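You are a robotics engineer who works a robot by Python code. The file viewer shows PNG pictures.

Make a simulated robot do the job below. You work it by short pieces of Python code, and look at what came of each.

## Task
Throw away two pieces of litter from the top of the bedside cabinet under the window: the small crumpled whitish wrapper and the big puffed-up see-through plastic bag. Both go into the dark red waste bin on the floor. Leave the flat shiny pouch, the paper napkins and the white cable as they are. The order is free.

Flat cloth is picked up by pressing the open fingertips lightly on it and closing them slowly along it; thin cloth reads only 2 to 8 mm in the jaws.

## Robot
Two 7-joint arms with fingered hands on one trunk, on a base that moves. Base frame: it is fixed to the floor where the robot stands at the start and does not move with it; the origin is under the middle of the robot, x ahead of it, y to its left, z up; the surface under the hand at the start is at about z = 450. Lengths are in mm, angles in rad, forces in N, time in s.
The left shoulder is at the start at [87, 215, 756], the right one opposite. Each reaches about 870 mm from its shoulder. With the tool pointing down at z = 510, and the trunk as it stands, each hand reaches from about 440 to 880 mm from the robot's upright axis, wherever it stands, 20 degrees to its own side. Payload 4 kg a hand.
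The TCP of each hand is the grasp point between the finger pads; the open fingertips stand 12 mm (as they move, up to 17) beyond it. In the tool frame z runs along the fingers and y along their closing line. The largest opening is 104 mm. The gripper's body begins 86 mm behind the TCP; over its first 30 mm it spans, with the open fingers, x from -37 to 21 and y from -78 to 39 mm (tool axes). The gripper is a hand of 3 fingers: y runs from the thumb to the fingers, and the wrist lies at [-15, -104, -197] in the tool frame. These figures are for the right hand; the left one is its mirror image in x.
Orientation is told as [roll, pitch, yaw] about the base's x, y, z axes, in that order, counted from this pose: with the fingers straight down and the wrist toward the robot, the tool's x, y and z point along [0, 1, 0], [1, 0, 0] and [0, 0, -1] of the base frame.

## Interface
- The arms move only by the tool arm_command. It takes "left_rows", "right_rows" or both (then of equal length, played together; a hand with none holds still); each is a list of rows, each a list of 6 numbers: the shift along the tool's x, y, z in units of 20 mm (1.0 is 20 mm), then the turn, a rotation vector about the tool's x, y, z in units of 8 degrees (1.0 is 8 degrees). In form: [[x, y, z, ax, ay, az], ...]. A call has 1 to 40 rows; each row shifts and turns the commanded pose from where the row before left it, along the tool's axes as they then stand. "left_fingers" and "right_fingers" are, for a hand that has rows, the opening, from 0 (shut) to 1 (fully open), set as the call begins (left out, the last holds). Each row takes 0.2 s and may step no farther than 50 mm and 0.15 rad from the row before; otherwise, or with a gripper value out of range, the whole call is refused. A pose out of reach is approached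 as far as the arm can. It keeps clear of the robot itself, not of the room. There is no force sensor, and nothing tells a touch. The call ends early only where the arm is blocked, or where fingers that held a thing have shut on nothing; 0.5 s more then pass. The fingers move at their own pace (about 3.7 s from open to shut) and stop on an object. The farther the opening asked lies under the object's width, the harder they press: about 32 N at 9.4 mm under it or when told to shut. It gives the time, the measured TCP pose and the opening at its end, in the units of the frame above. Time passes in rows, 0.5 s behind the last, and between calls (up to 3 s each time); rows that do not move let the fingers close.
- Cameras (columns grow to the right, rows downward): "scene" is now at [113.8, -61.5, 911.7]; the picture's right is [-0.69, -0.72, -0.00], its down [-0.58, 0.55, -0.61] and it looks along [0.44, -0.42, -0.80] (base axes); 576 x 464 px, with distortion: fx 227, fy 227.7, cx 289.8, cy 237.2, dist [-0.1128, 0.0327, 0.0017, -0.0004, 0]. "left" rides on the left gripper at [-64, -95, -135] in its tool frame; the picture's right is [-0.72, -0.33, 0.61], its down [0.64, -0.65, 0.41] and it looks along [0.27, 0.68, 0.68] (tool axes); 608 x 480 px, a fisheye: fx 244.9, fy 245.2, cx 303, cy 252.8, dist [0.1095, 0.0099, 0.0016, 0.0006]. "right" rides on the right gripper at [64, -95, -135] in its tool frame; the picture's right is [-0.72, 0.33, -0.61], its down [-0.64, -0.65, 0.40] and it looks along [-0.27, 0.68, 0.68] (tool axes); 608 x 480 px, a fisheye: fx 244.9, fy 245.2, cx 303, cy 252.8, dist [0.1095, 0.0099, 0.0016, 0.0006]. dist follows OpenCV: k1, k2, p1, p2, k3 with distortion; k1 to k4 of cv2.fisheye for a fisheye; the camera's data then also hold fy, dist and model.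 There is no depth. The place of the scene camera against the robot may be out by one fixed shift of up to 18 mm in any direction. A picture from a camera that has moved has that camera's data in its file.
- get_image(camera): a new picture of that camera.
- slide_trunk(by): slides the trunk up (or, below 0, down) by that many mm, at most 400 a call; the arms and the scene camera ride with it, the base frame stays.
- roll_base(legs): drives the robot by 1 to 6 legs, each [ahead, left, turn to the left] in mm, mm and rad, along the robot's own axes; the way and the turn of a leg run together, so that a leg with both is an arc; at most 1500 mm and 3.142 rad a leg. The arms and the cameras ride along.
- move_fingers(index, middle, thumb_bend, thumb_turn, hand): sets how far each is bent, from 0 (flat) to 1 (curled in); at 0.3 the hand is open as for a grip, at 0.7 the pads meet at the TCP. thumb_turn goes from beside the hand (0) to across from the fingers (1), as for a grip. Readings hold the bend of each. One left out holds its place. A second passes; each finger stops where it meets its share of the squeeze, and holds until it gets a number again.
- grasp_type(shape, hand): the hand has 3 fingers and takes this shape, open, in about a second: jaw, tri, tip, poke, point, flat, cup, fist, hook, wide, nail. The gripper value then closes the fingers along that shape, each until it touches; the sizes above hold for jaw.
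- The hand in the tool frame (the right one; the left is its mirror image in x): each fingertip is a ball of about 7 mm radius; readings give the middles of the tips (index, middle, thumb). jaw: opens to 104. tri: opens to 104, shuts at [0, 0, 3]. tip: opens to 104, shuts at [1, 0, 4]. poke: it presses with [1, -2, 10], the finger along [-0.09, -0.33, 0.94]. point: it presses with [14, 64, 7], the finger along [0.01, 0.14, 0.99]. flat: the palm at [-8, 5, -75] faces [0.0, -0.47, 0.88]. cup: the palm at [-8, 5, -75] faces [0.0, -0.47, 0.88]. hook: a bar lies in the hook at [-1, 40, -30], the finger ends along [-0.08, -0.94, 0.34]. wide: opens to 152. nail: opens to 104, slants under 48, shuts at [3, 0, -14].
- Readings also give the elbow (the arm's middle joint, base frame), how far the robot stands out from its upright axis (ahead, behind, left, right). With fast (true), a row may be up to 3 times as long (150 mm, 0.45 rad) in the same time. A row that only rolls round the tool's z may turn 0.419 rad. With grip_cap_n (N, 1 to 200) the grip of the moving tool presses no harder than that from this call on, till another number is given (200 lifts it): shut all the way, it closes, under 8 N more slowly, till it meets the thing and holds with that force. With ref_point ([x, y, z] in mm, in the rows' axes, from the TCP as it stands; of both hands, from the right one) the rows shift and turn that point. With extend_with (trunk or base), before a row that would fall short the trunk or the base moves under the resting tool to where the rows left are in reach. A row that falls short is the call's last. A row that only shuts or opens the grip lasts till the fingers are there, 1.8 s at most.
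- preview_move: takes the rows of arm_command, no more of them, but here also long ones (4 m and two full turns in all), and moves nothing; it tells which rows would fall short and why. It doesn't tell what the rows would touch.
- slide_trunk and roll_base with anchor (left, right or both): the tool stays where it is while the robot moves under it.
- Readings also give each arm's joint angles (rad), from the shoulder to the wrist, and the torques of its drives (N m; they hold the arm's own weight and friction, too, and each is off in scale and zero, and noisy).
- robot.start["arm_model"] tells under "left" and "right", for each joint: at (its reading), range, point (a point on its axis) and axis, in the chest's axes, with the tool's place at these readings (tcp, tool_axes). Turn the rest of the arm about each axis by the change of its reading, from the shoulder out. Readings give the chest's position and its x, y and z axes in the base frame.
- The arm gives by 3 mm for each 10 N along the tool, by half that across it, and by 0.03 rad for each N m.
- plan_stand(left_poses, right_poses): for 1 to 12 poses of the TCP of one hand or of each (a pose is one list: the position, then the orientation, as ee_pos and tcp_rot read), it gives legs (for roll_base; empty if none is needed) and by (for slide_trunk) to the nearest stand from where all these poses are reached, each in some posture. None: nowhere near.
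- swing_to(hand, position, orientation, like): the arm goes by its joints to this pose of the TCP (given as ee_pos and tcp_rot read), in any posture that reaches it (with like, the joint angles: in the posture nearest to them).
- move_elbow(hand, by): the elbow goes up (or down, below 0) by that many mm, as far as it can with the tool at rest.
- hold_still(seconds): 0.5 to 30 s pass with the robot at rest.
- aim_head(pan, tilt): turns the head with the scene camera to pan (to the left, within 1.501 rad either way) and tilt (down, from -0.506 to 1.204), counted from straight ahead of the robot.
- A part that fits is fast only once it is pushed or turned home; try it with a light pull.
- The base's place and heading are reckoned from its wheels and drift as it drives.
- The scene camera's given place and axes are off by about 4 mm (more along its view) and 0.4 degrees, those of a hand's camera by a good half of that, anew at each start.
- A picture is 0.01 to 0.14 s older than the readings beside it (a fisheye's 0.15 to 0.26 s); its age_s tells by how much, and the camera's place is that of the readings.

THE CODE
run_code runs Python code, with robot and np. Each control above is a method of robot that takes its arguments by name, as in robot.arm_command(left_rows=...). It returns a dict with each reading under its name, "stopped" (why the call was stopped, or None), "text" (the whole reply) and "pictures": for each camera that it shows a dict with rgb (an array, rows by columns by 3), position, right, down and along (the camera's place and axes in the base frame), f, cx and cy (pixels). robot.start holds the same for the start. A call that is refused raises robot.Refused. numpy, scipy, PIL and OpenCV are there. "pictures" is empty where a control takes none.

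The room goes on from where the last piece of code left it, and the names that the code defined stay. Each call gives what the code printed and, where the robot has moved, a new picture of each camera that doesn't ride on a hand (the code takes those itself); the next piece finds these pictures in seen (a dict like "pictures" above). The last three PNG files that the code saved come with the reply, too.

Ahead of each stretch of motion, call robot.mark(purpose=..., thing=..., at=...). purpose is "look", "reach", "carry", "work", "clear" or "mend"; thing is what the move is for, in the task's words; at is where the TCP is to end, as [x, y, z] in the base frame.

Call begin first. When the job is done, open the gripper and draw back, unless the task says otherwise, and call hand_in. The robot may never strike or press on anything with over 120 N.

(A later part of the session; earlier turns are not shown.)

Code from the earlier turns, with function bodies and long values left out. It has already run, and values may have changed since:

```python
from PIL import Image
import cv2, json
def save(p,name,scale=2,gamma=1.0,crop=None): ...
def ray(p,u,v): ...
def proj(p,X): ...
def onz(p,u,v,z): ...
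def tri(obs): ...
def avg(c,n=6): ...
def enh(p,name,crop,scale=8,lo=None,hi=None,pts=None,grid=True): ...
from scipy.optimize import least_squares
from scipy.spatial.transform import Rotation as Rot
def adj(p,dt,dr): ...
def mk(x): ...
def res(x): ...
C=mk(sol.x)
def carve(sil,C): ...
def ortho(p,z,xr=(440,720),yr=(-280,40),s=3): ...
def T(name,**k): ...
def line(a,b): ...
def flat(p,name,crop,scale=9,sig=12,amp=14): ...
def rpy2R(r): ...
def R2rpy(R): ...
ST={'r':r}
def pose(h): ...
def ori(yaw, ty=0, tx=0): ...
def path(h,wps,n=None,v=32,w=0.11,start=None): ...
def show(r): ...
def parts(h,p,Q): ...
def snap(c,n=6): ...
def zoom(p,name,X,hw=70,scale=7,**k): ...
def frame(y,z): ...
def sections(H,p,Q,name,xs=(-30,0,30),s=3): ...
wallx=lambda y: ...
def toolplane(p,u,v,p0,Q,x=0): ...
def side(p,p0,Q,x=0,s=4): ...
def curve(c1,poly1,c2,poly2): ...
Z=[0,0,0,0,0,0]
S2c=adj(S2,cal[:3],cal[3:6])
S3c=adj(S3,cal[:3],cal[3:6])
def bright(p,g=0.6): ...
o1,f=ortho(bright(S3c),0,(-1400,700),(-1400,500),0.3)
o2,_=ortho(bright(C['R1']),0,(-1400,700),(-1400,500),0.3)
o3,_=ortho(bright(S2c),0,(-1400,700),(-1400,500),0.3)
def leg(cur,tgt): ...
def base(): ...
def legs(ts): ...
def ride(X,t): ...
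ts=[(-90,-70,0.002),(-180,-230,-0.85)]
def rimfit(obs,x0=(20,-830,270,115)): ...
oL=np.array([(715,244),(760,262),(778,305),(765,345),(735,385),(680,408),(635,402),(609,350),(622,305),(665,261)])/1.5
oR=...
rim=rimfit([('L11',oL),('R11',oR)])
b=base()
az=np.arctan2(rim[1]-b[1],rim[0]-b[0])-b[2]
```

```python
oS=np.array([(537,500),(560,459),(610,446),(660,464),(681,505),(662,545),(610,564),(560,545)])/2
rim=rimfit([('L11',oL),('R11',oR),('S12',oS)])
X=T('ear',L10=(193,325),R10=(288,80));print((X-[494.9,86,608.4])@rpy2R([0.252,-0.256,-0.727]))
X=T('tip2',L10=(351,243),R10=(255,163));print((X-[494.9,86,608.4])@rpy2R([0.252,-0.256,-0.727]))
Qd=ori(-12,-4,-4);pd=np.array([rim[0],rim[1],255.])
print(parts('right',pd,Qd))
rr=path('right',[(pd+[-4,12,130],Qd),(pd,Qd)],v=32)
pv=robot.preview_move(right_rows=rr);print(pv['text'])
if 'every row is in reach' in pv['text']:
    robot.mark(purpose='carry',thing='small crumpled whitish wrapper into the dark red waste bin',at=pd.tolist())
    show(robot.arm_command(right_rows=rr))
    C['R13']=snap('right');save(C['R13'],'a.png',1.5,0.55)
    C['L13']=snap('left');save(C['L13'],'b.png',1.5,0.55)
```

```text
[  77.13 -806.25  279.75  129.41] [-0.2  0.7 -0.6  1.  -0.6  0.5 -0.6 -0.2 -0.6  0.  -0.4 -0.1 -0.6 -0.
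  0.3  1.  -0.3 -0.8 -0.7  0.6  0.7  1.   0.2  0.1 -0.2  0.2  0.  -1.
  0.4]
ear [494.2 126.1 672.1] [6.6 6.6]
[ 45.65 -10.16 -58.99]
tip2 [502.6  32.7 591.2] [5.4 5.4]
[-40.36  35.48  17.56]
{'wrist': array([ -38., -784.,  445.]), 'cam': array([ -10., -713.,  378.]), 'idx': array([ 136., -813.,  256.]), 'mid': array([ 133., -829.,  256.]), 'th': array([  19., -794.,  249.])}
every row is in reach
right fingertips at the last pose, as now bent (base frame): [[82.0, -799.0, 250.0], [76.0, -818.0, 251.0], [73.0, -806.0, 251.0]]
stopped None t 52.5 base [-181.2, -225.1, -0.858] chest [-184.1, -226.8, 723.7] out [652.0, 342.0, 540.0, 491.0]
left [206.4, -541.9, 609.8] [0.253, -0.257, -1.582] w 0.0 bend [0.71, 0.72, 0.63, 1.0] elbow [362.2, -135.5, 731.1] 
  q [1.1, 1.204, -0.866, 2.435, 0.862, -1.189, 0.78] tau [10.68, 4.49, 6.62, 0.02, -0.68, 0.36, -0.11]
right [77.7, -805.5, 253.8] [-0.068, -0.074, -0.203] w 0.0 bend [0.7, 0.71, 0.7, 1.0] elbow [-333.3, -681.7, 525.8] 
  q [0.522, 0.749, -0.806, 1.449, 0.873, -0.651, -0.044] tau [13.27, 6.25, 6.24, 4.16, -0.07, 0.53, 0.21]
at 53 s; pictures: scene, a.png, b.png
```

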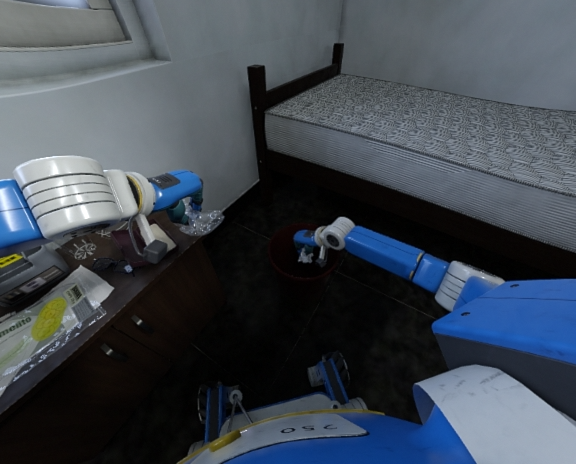

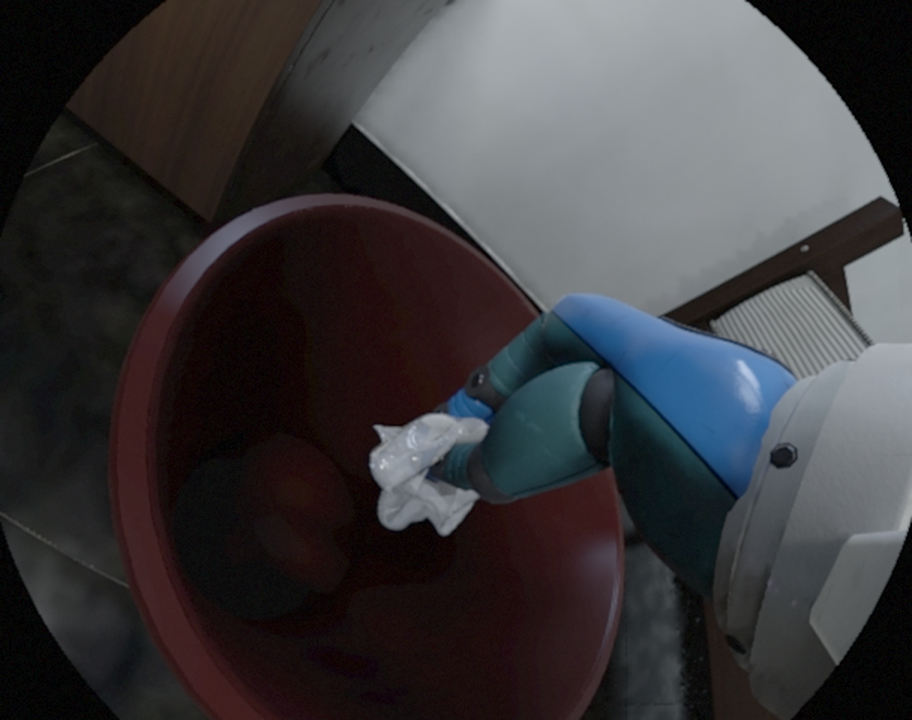

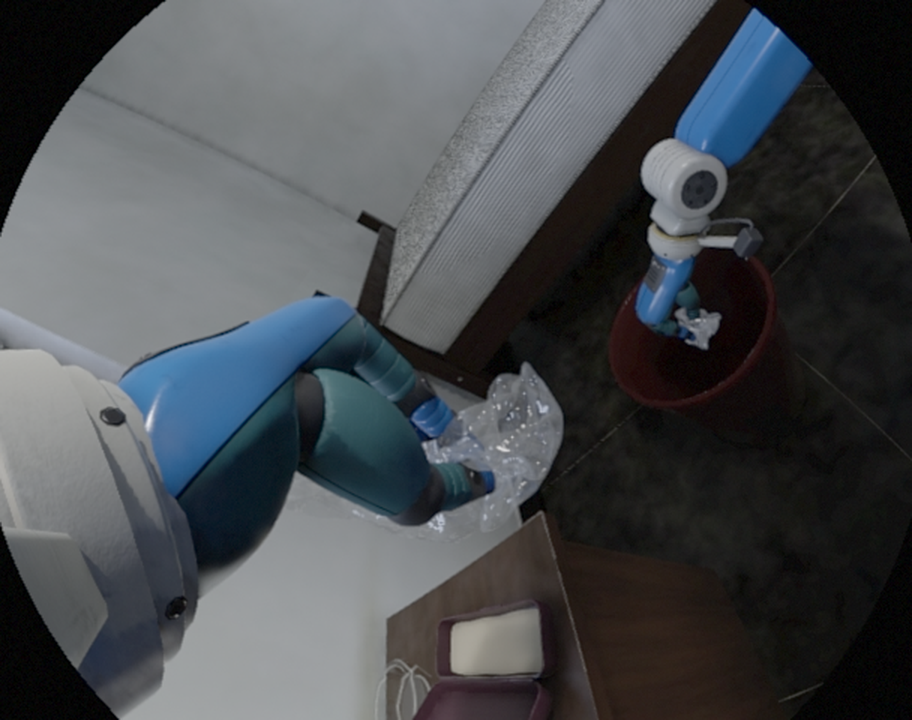

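```python
robot.mark(purpose='clear',thing='small crumpled whitish wrapper',at=pd.tolist())
show(robot.arm_command(right_rows=[Z]*2,right_fingers=1.0))
C['R14']=snap('right');save(C['R14'],'a.png',1.5,0.55)
C['L14']=snap('left');save(C['L14'],'b.png',1.5,0.55)
```

```text
stopped None t 54.1 base [-181.2, -225.1, -0.858] chest [-184.1, -226.8, 723.7] out [679.0, 342.0, 540.0, 492.0]
left [206.4, -541.9, 609.8] [0.253, -0.257, -1.582] w 0.0 bend [0.71, 0.72, 0.63, 1.0] elbow [362.2, -135.5, 731.1] 
  q [1.1, 1.204, -0.866, 2.435, 0.862, -1.189, 0.78] tau [11.04, 4.88, 6.25, -0.11, -0.65, 0.34, -0.07]
right [77.6, -805.7, 254.3] [-0.068, -0.074, -0.203] w 97.6 bend [0.3, 0.3, 0.35, 0.97] elbow [-333.3, -681.7, 525.8] 
  q [0.522, 0.749, -0.805, 1.449, 0.871, -0.651, -0.042] tau [13.64, 5.78, 5.89, 3.93, 0.0, 0.62, 0.14]
at 55 s; pictures: scene, a.png, b.png
```

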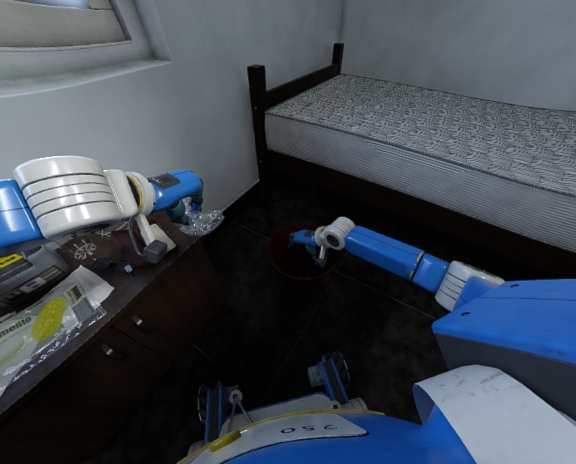

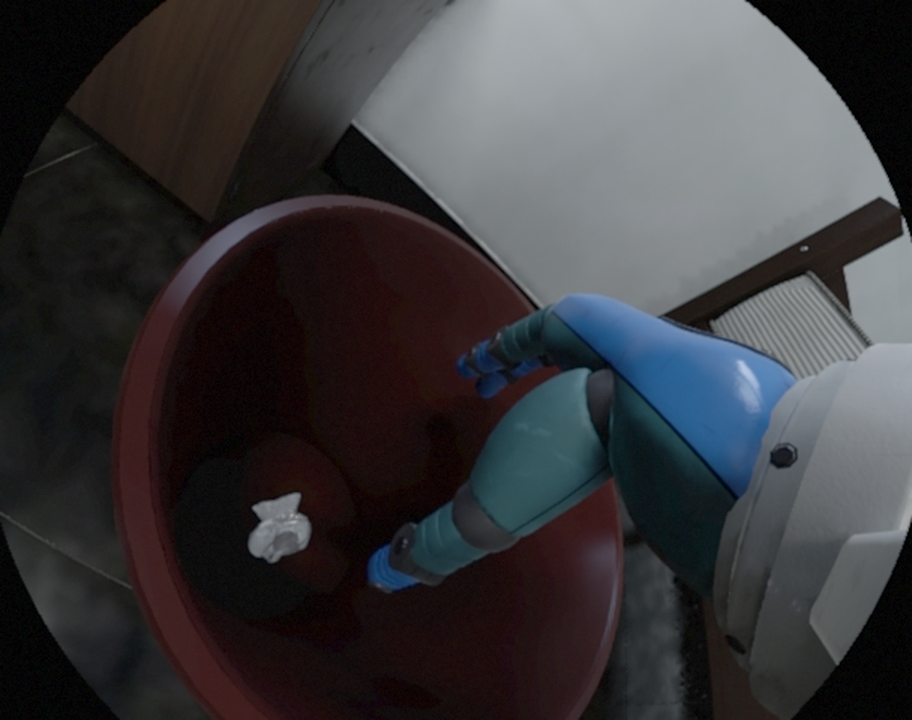

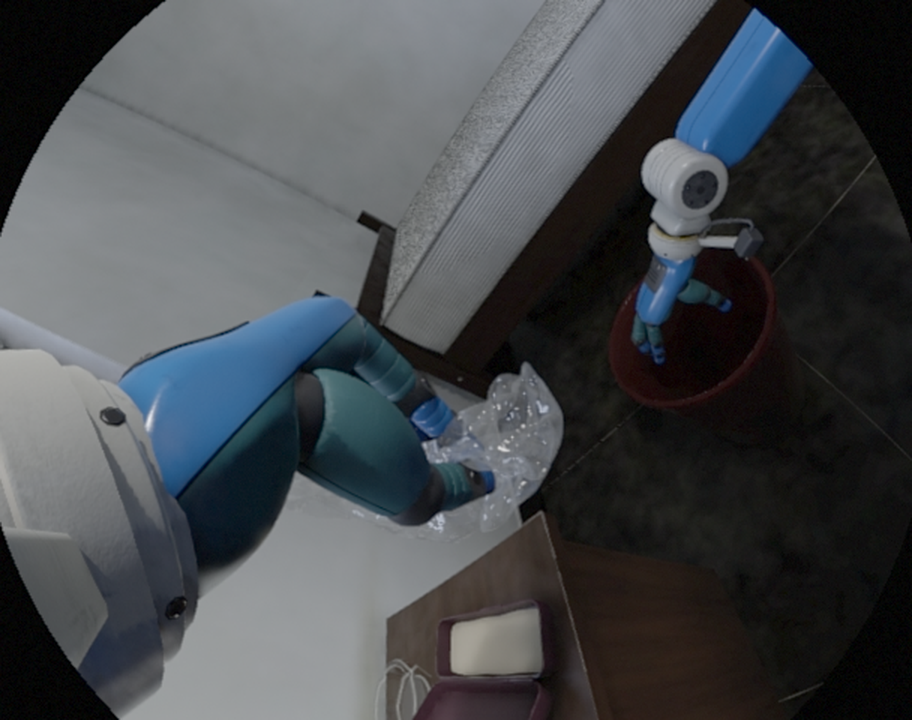

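```python
Qe=ori(-92,4,-10);pe=np.array([rim[0]-7,rim[1]+2,245.])
print(parts('left',pe,Qe))
lr=[Z]*3+path('left',[(pe+[12,25,200],Qe),(pe,Qe)],v=32)
rr=path('right',[(pd+[-8,0,110],Qd),([-170,-830,520],ori(-30,-6,-8))],n=13);rr+= [Z]*(len(lr)-len(rr))
pv=robot.preview_move(left_rows=lr,right_rows=rr);print(len(lr),pv['text'])
if 'every row is in reach' in pv['text']:
    robot.mark(purpose='carry',thing='big see-through plastic bag into the dark red waste bin',at=pe.tolist())
    show(robot.arm_command(left_rows=lr,right_rows=rr))
    C['R15']=snap('right');save(C['R15'],'a.png',1.5,0.55)
    C['L15']=snap('left');save(C['L15'],'b.png',1.5,0.55)
```

```text
{'wrist': array([  78., -668.,  422.]), 'cam': array([   2., -685.,  357.]), 'idx': array([  62., -863.,  252.]), 'mid': array([  79., -863.,  252.]), 'th': array([  73., -746.,  233.])}
22 every row is in reach
left fingertips at the last pose, as now bent (base frame): [[68.0, -804.0, 240.0], [80.0, -804.0, 241.0], [71.0, -789.0, 238.0]]
right fingertips at the last pose, as now bent (base frame): [[-114.0, -854.0, 525.0], [-122.0, -869.0, 526.0], [-220.0, -801.0, 511.0]]
stopped None t 62.4 base [-181.2, -225.1, -0.858] chest [-185.1, -228.7, 724.6] out [640.0, 342.0, 297.0, 614.0]
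left [68.3, -806.9, 242.3] [0.074, -0.176, -1.616] w 0.0 bend [0.71, 0.72, 0.63, 1.0] elbow [152.6, -379.8, 545.0] 
  q [0.977, -0.002, -1.311, 0.84, 0.419, -0.513, 0.695] tau [14.85, -1.25, 4.67, 3.42, -0.28, 0.47, -0.14]
right [-169.0, -829.9, 519.4] [-0.112, -0.139, -0.509] w 97.6 bend [0.3, 0.3, 0.35, 0.97] elbow [-564.7, -620.5, 744.4] 
  q [-0.525, 1.6, 0.389, 2.201, 1.25, -0.695, 0.278] tau [5.14, 9.04, 7.03, -0.04, -0.14, 0.64, 0.13]
at 63 s; pictures: scene, a.png, b.png
```

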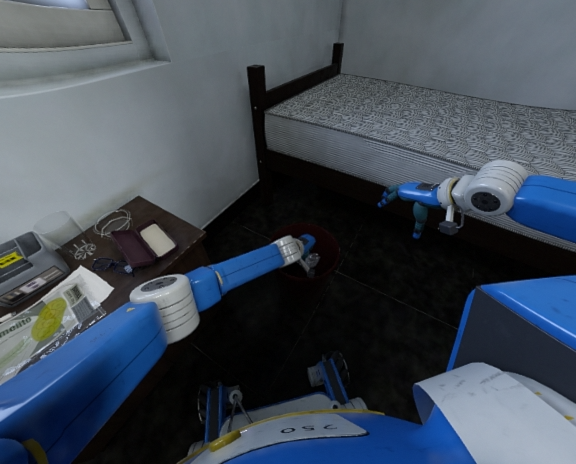

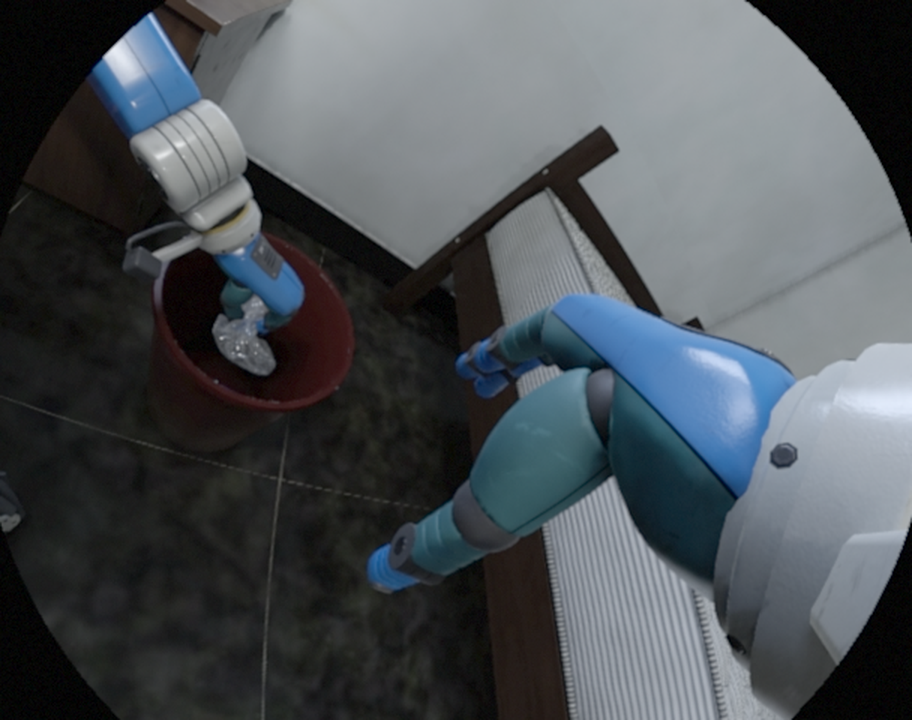

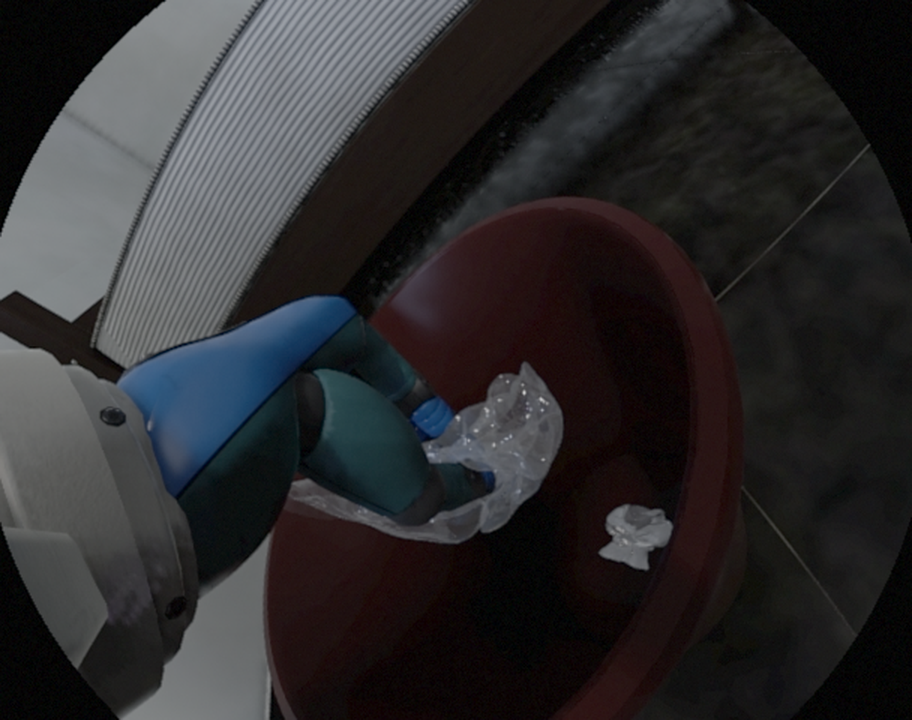

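```python
robot.mark(purpose='clear',thing='big see-through plastic bag',at=pe.tolist())
show(robot.arm_command(left_rows=[Z]*3,left_fingers=0.92))
C['R16']=snap('right');save(C['R16'],'a.png',1.5,0.55)
C['L16']=snap('left');save(C['L16'],'b.png',1.5,0.55)
```

```text
stopped None t 64.5 base [-181.2, -225.1, -0.858] chest [-185.0, -228.7, 724.6] out [678.0, 342.0, 297.0, 613.0]
left [68.5, -806.8, 242.2] [0.074, -0.176, -1.616] w 139.7 bend [0.19, 0.2, 0.0, 1.0] elbow [152.6, -379.8, 545.0] 
  q [0.977, -0.002, -1.311, 0.84, 0.419, -0.513, 0.695] tau [14.47, -1.13, 4.69, 3.45, -0.29, 0.52, -0.09]
right [-168.9, -829.9, 519.4] [-0.112, -0.139, -0.509] w 97.6 bend [0.3, 0.3, 0.35, 0.97] elbow [-564.7, -620.5, 744.4] 
  q [-0.525, 1.6, 0.389, 2.201, 1.25, -0.695, 0.278] tau [4.95, 8.89, 7.04, -0.09, -0.12, 0.62, 0.14]
at 65 s; pictures: scene, a.png, b.png
```

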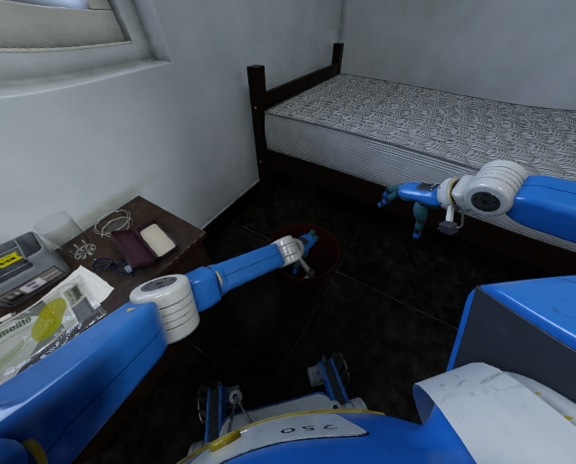

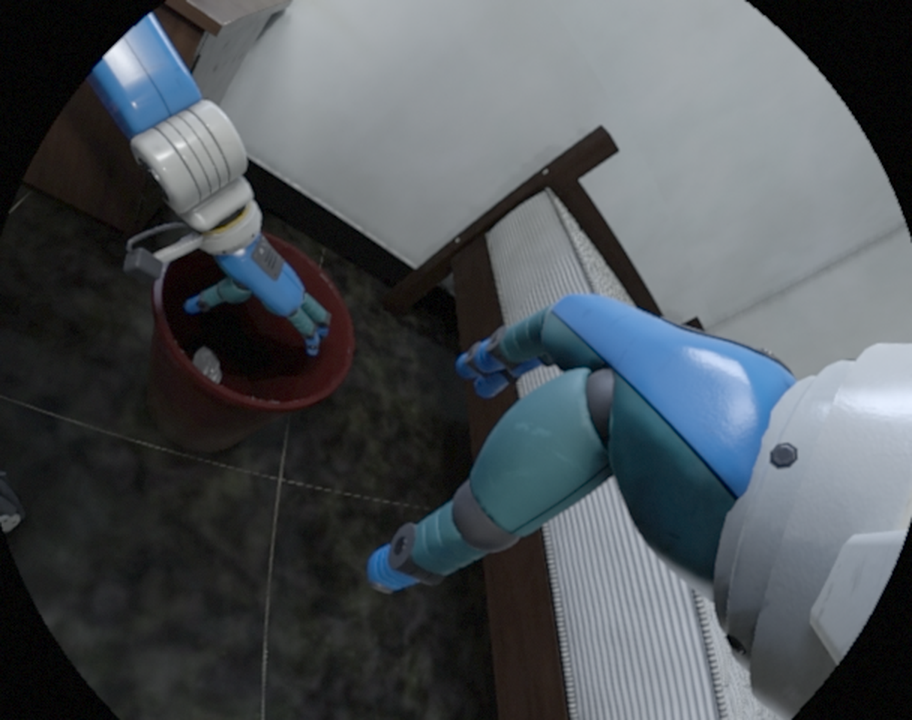

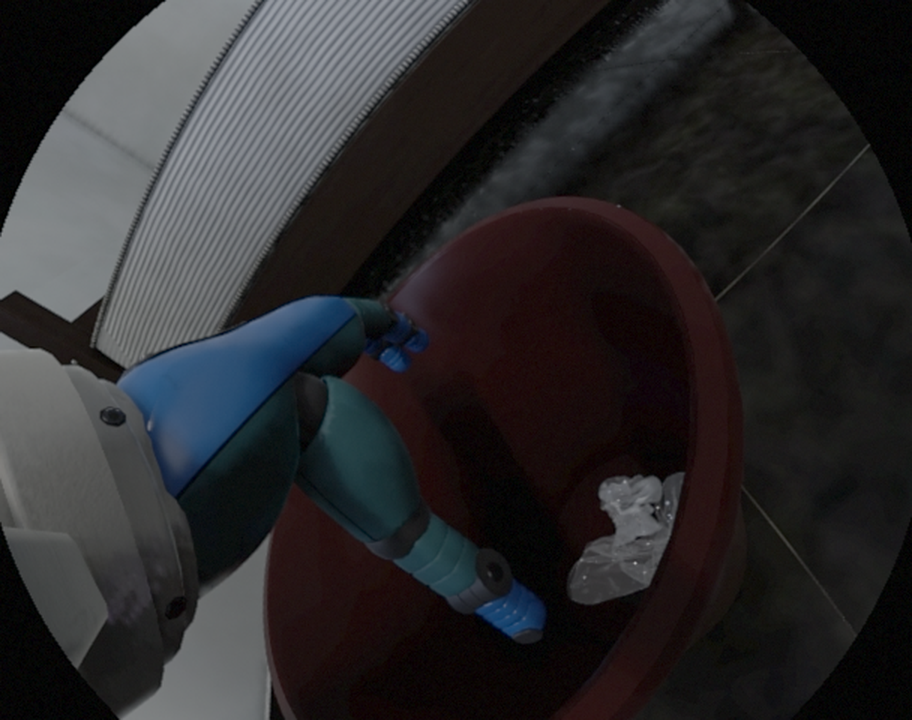

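```python
pf=np.array([85,-775,520.])
robot.mark(purpose='clear',thing='dark red waste bin',at=pf.tolist())
show(robot.arm_command(left_rows=path('left',[(pe+[0,0,110],Qe),(pf,Qe)],v=32)))
C['L17']=snap('left');save(C['L17'],'a.png',1.5,0.55)
C['S17']=snap('scene');save(C['S17'],'b.png',2,0.6)
o1,f=ortho(C['S'],455,(260,680),(-660,20),1.3);o2,_=ortho(C['S17'],455,(260,680),(-660,20),1.3)
Image.fromarray(np.vstack([o1,o2])).save('c.png')
```

```text
stopped None t 67.9 base [-181.2, -225.1, -0.858] chest [-184.6, -228.4, 725.7] out [667.0, 342.0, 310.0, 613.0]
left [87.9, -774.0, 522.3] [0.067, -0.17, -1.615] w 140.1 bend [0.19, 0.2, 0.0, 1.0] elbow [265.4, -367.6, 666.8] 
  q [1.288, 0.4, -1.108, 1.587, 0.778, -1.075, 0.705] tau [15.93, 2.51, 7.35, 1.72, -0.43, 0.49, -0.17]
right [-168.9, -829.9, 519.5] [-0.112, -0.139, -0.509] w 97.6 bend [0.3, 0.3, 0.35, 0.97] elbow [-564.7, -620.5, 744.4] 
  q [-0.525, 1.6, 0.387, 2.201, 1.248, -0.691, 0.278] tau [4.75, 8.67, 7.12, -0.17, -0.13, 0.62, 0.14]
at 68 s; pictures: scene, a.png, b.png, c.png
```

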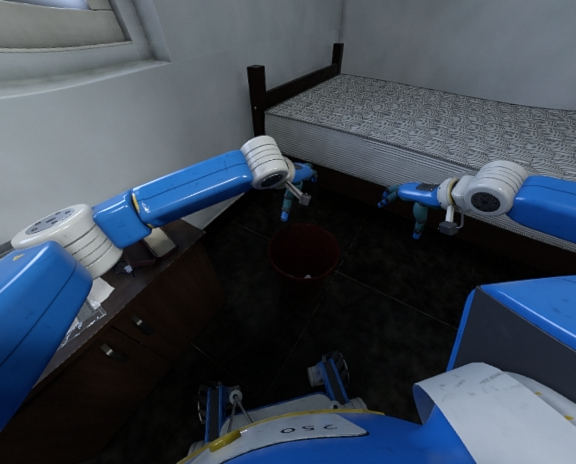

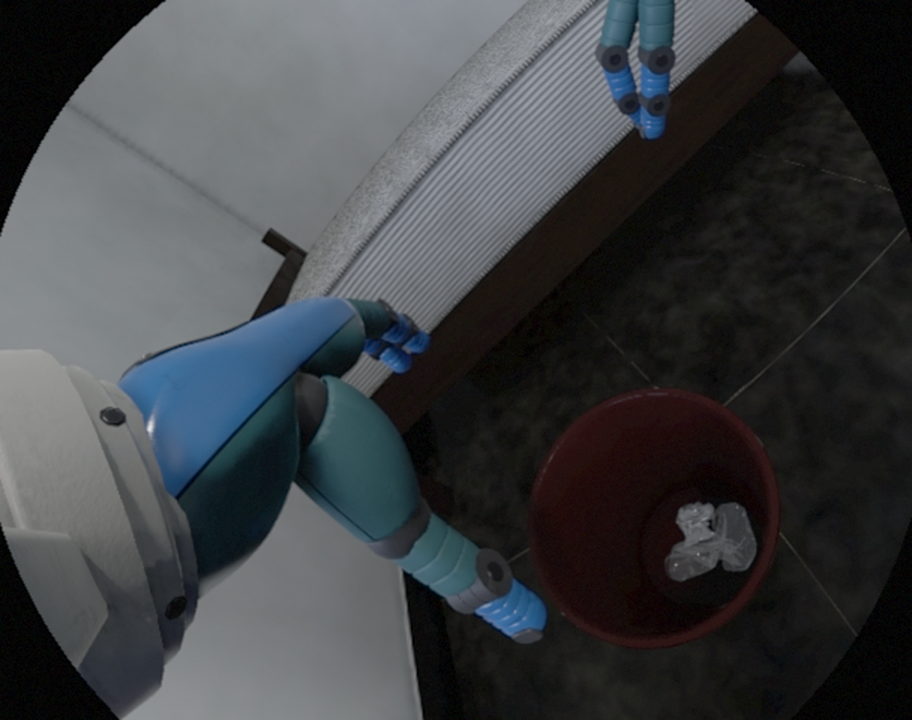

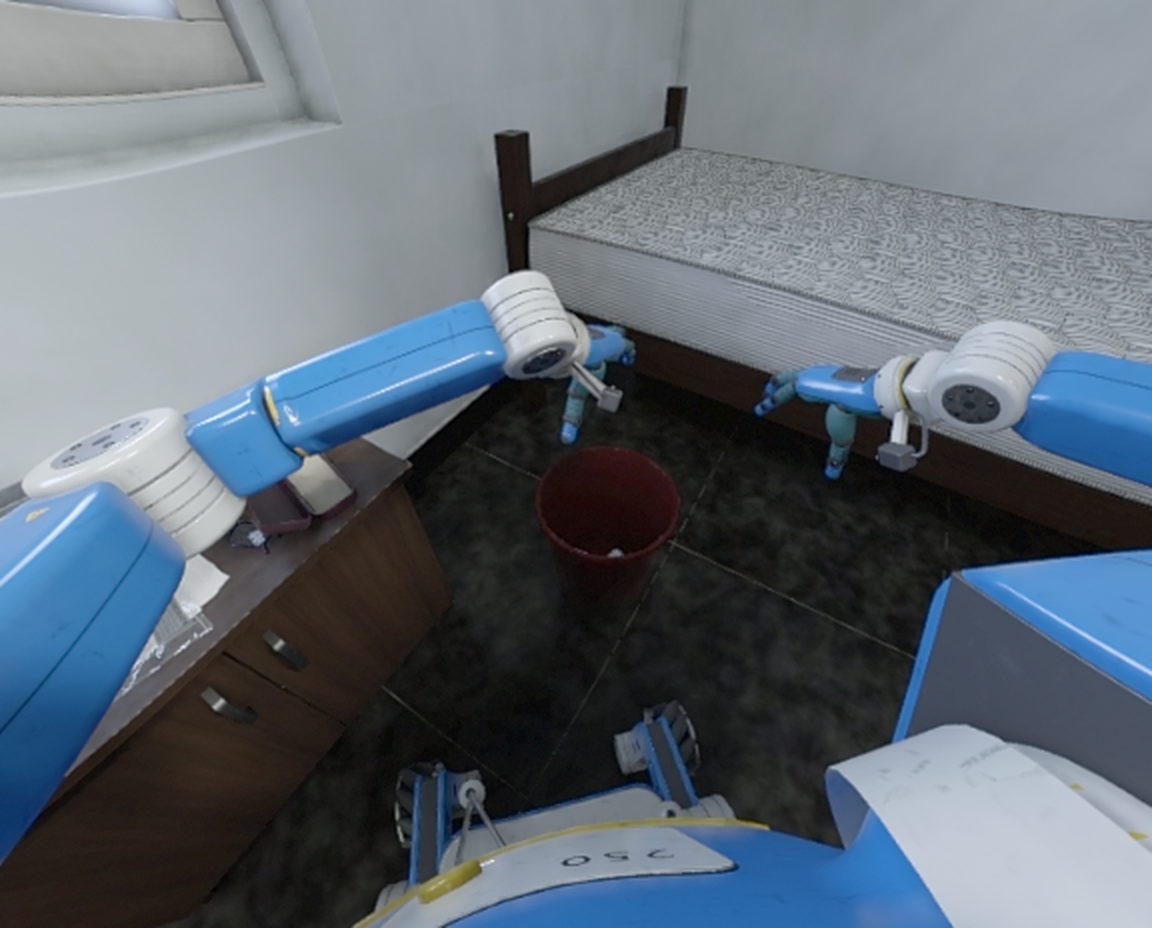

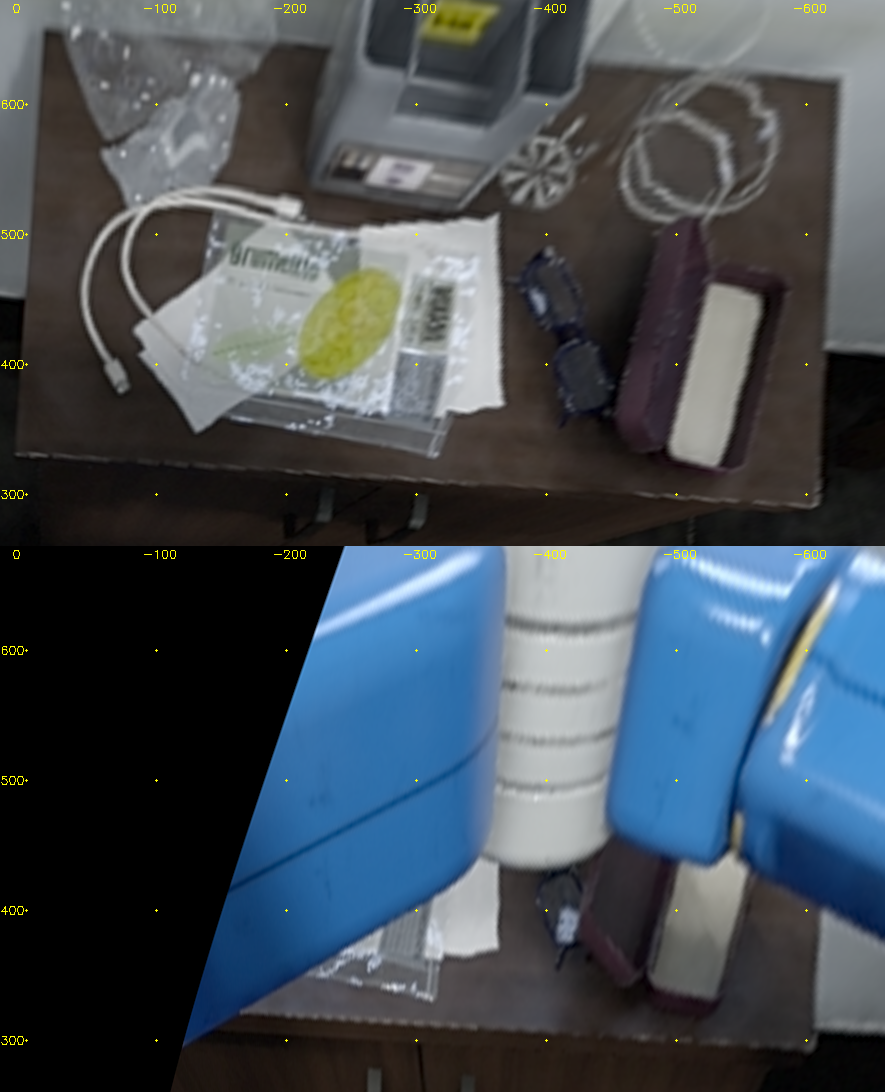

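Request:
hand_in()

```text
Handed in.
```

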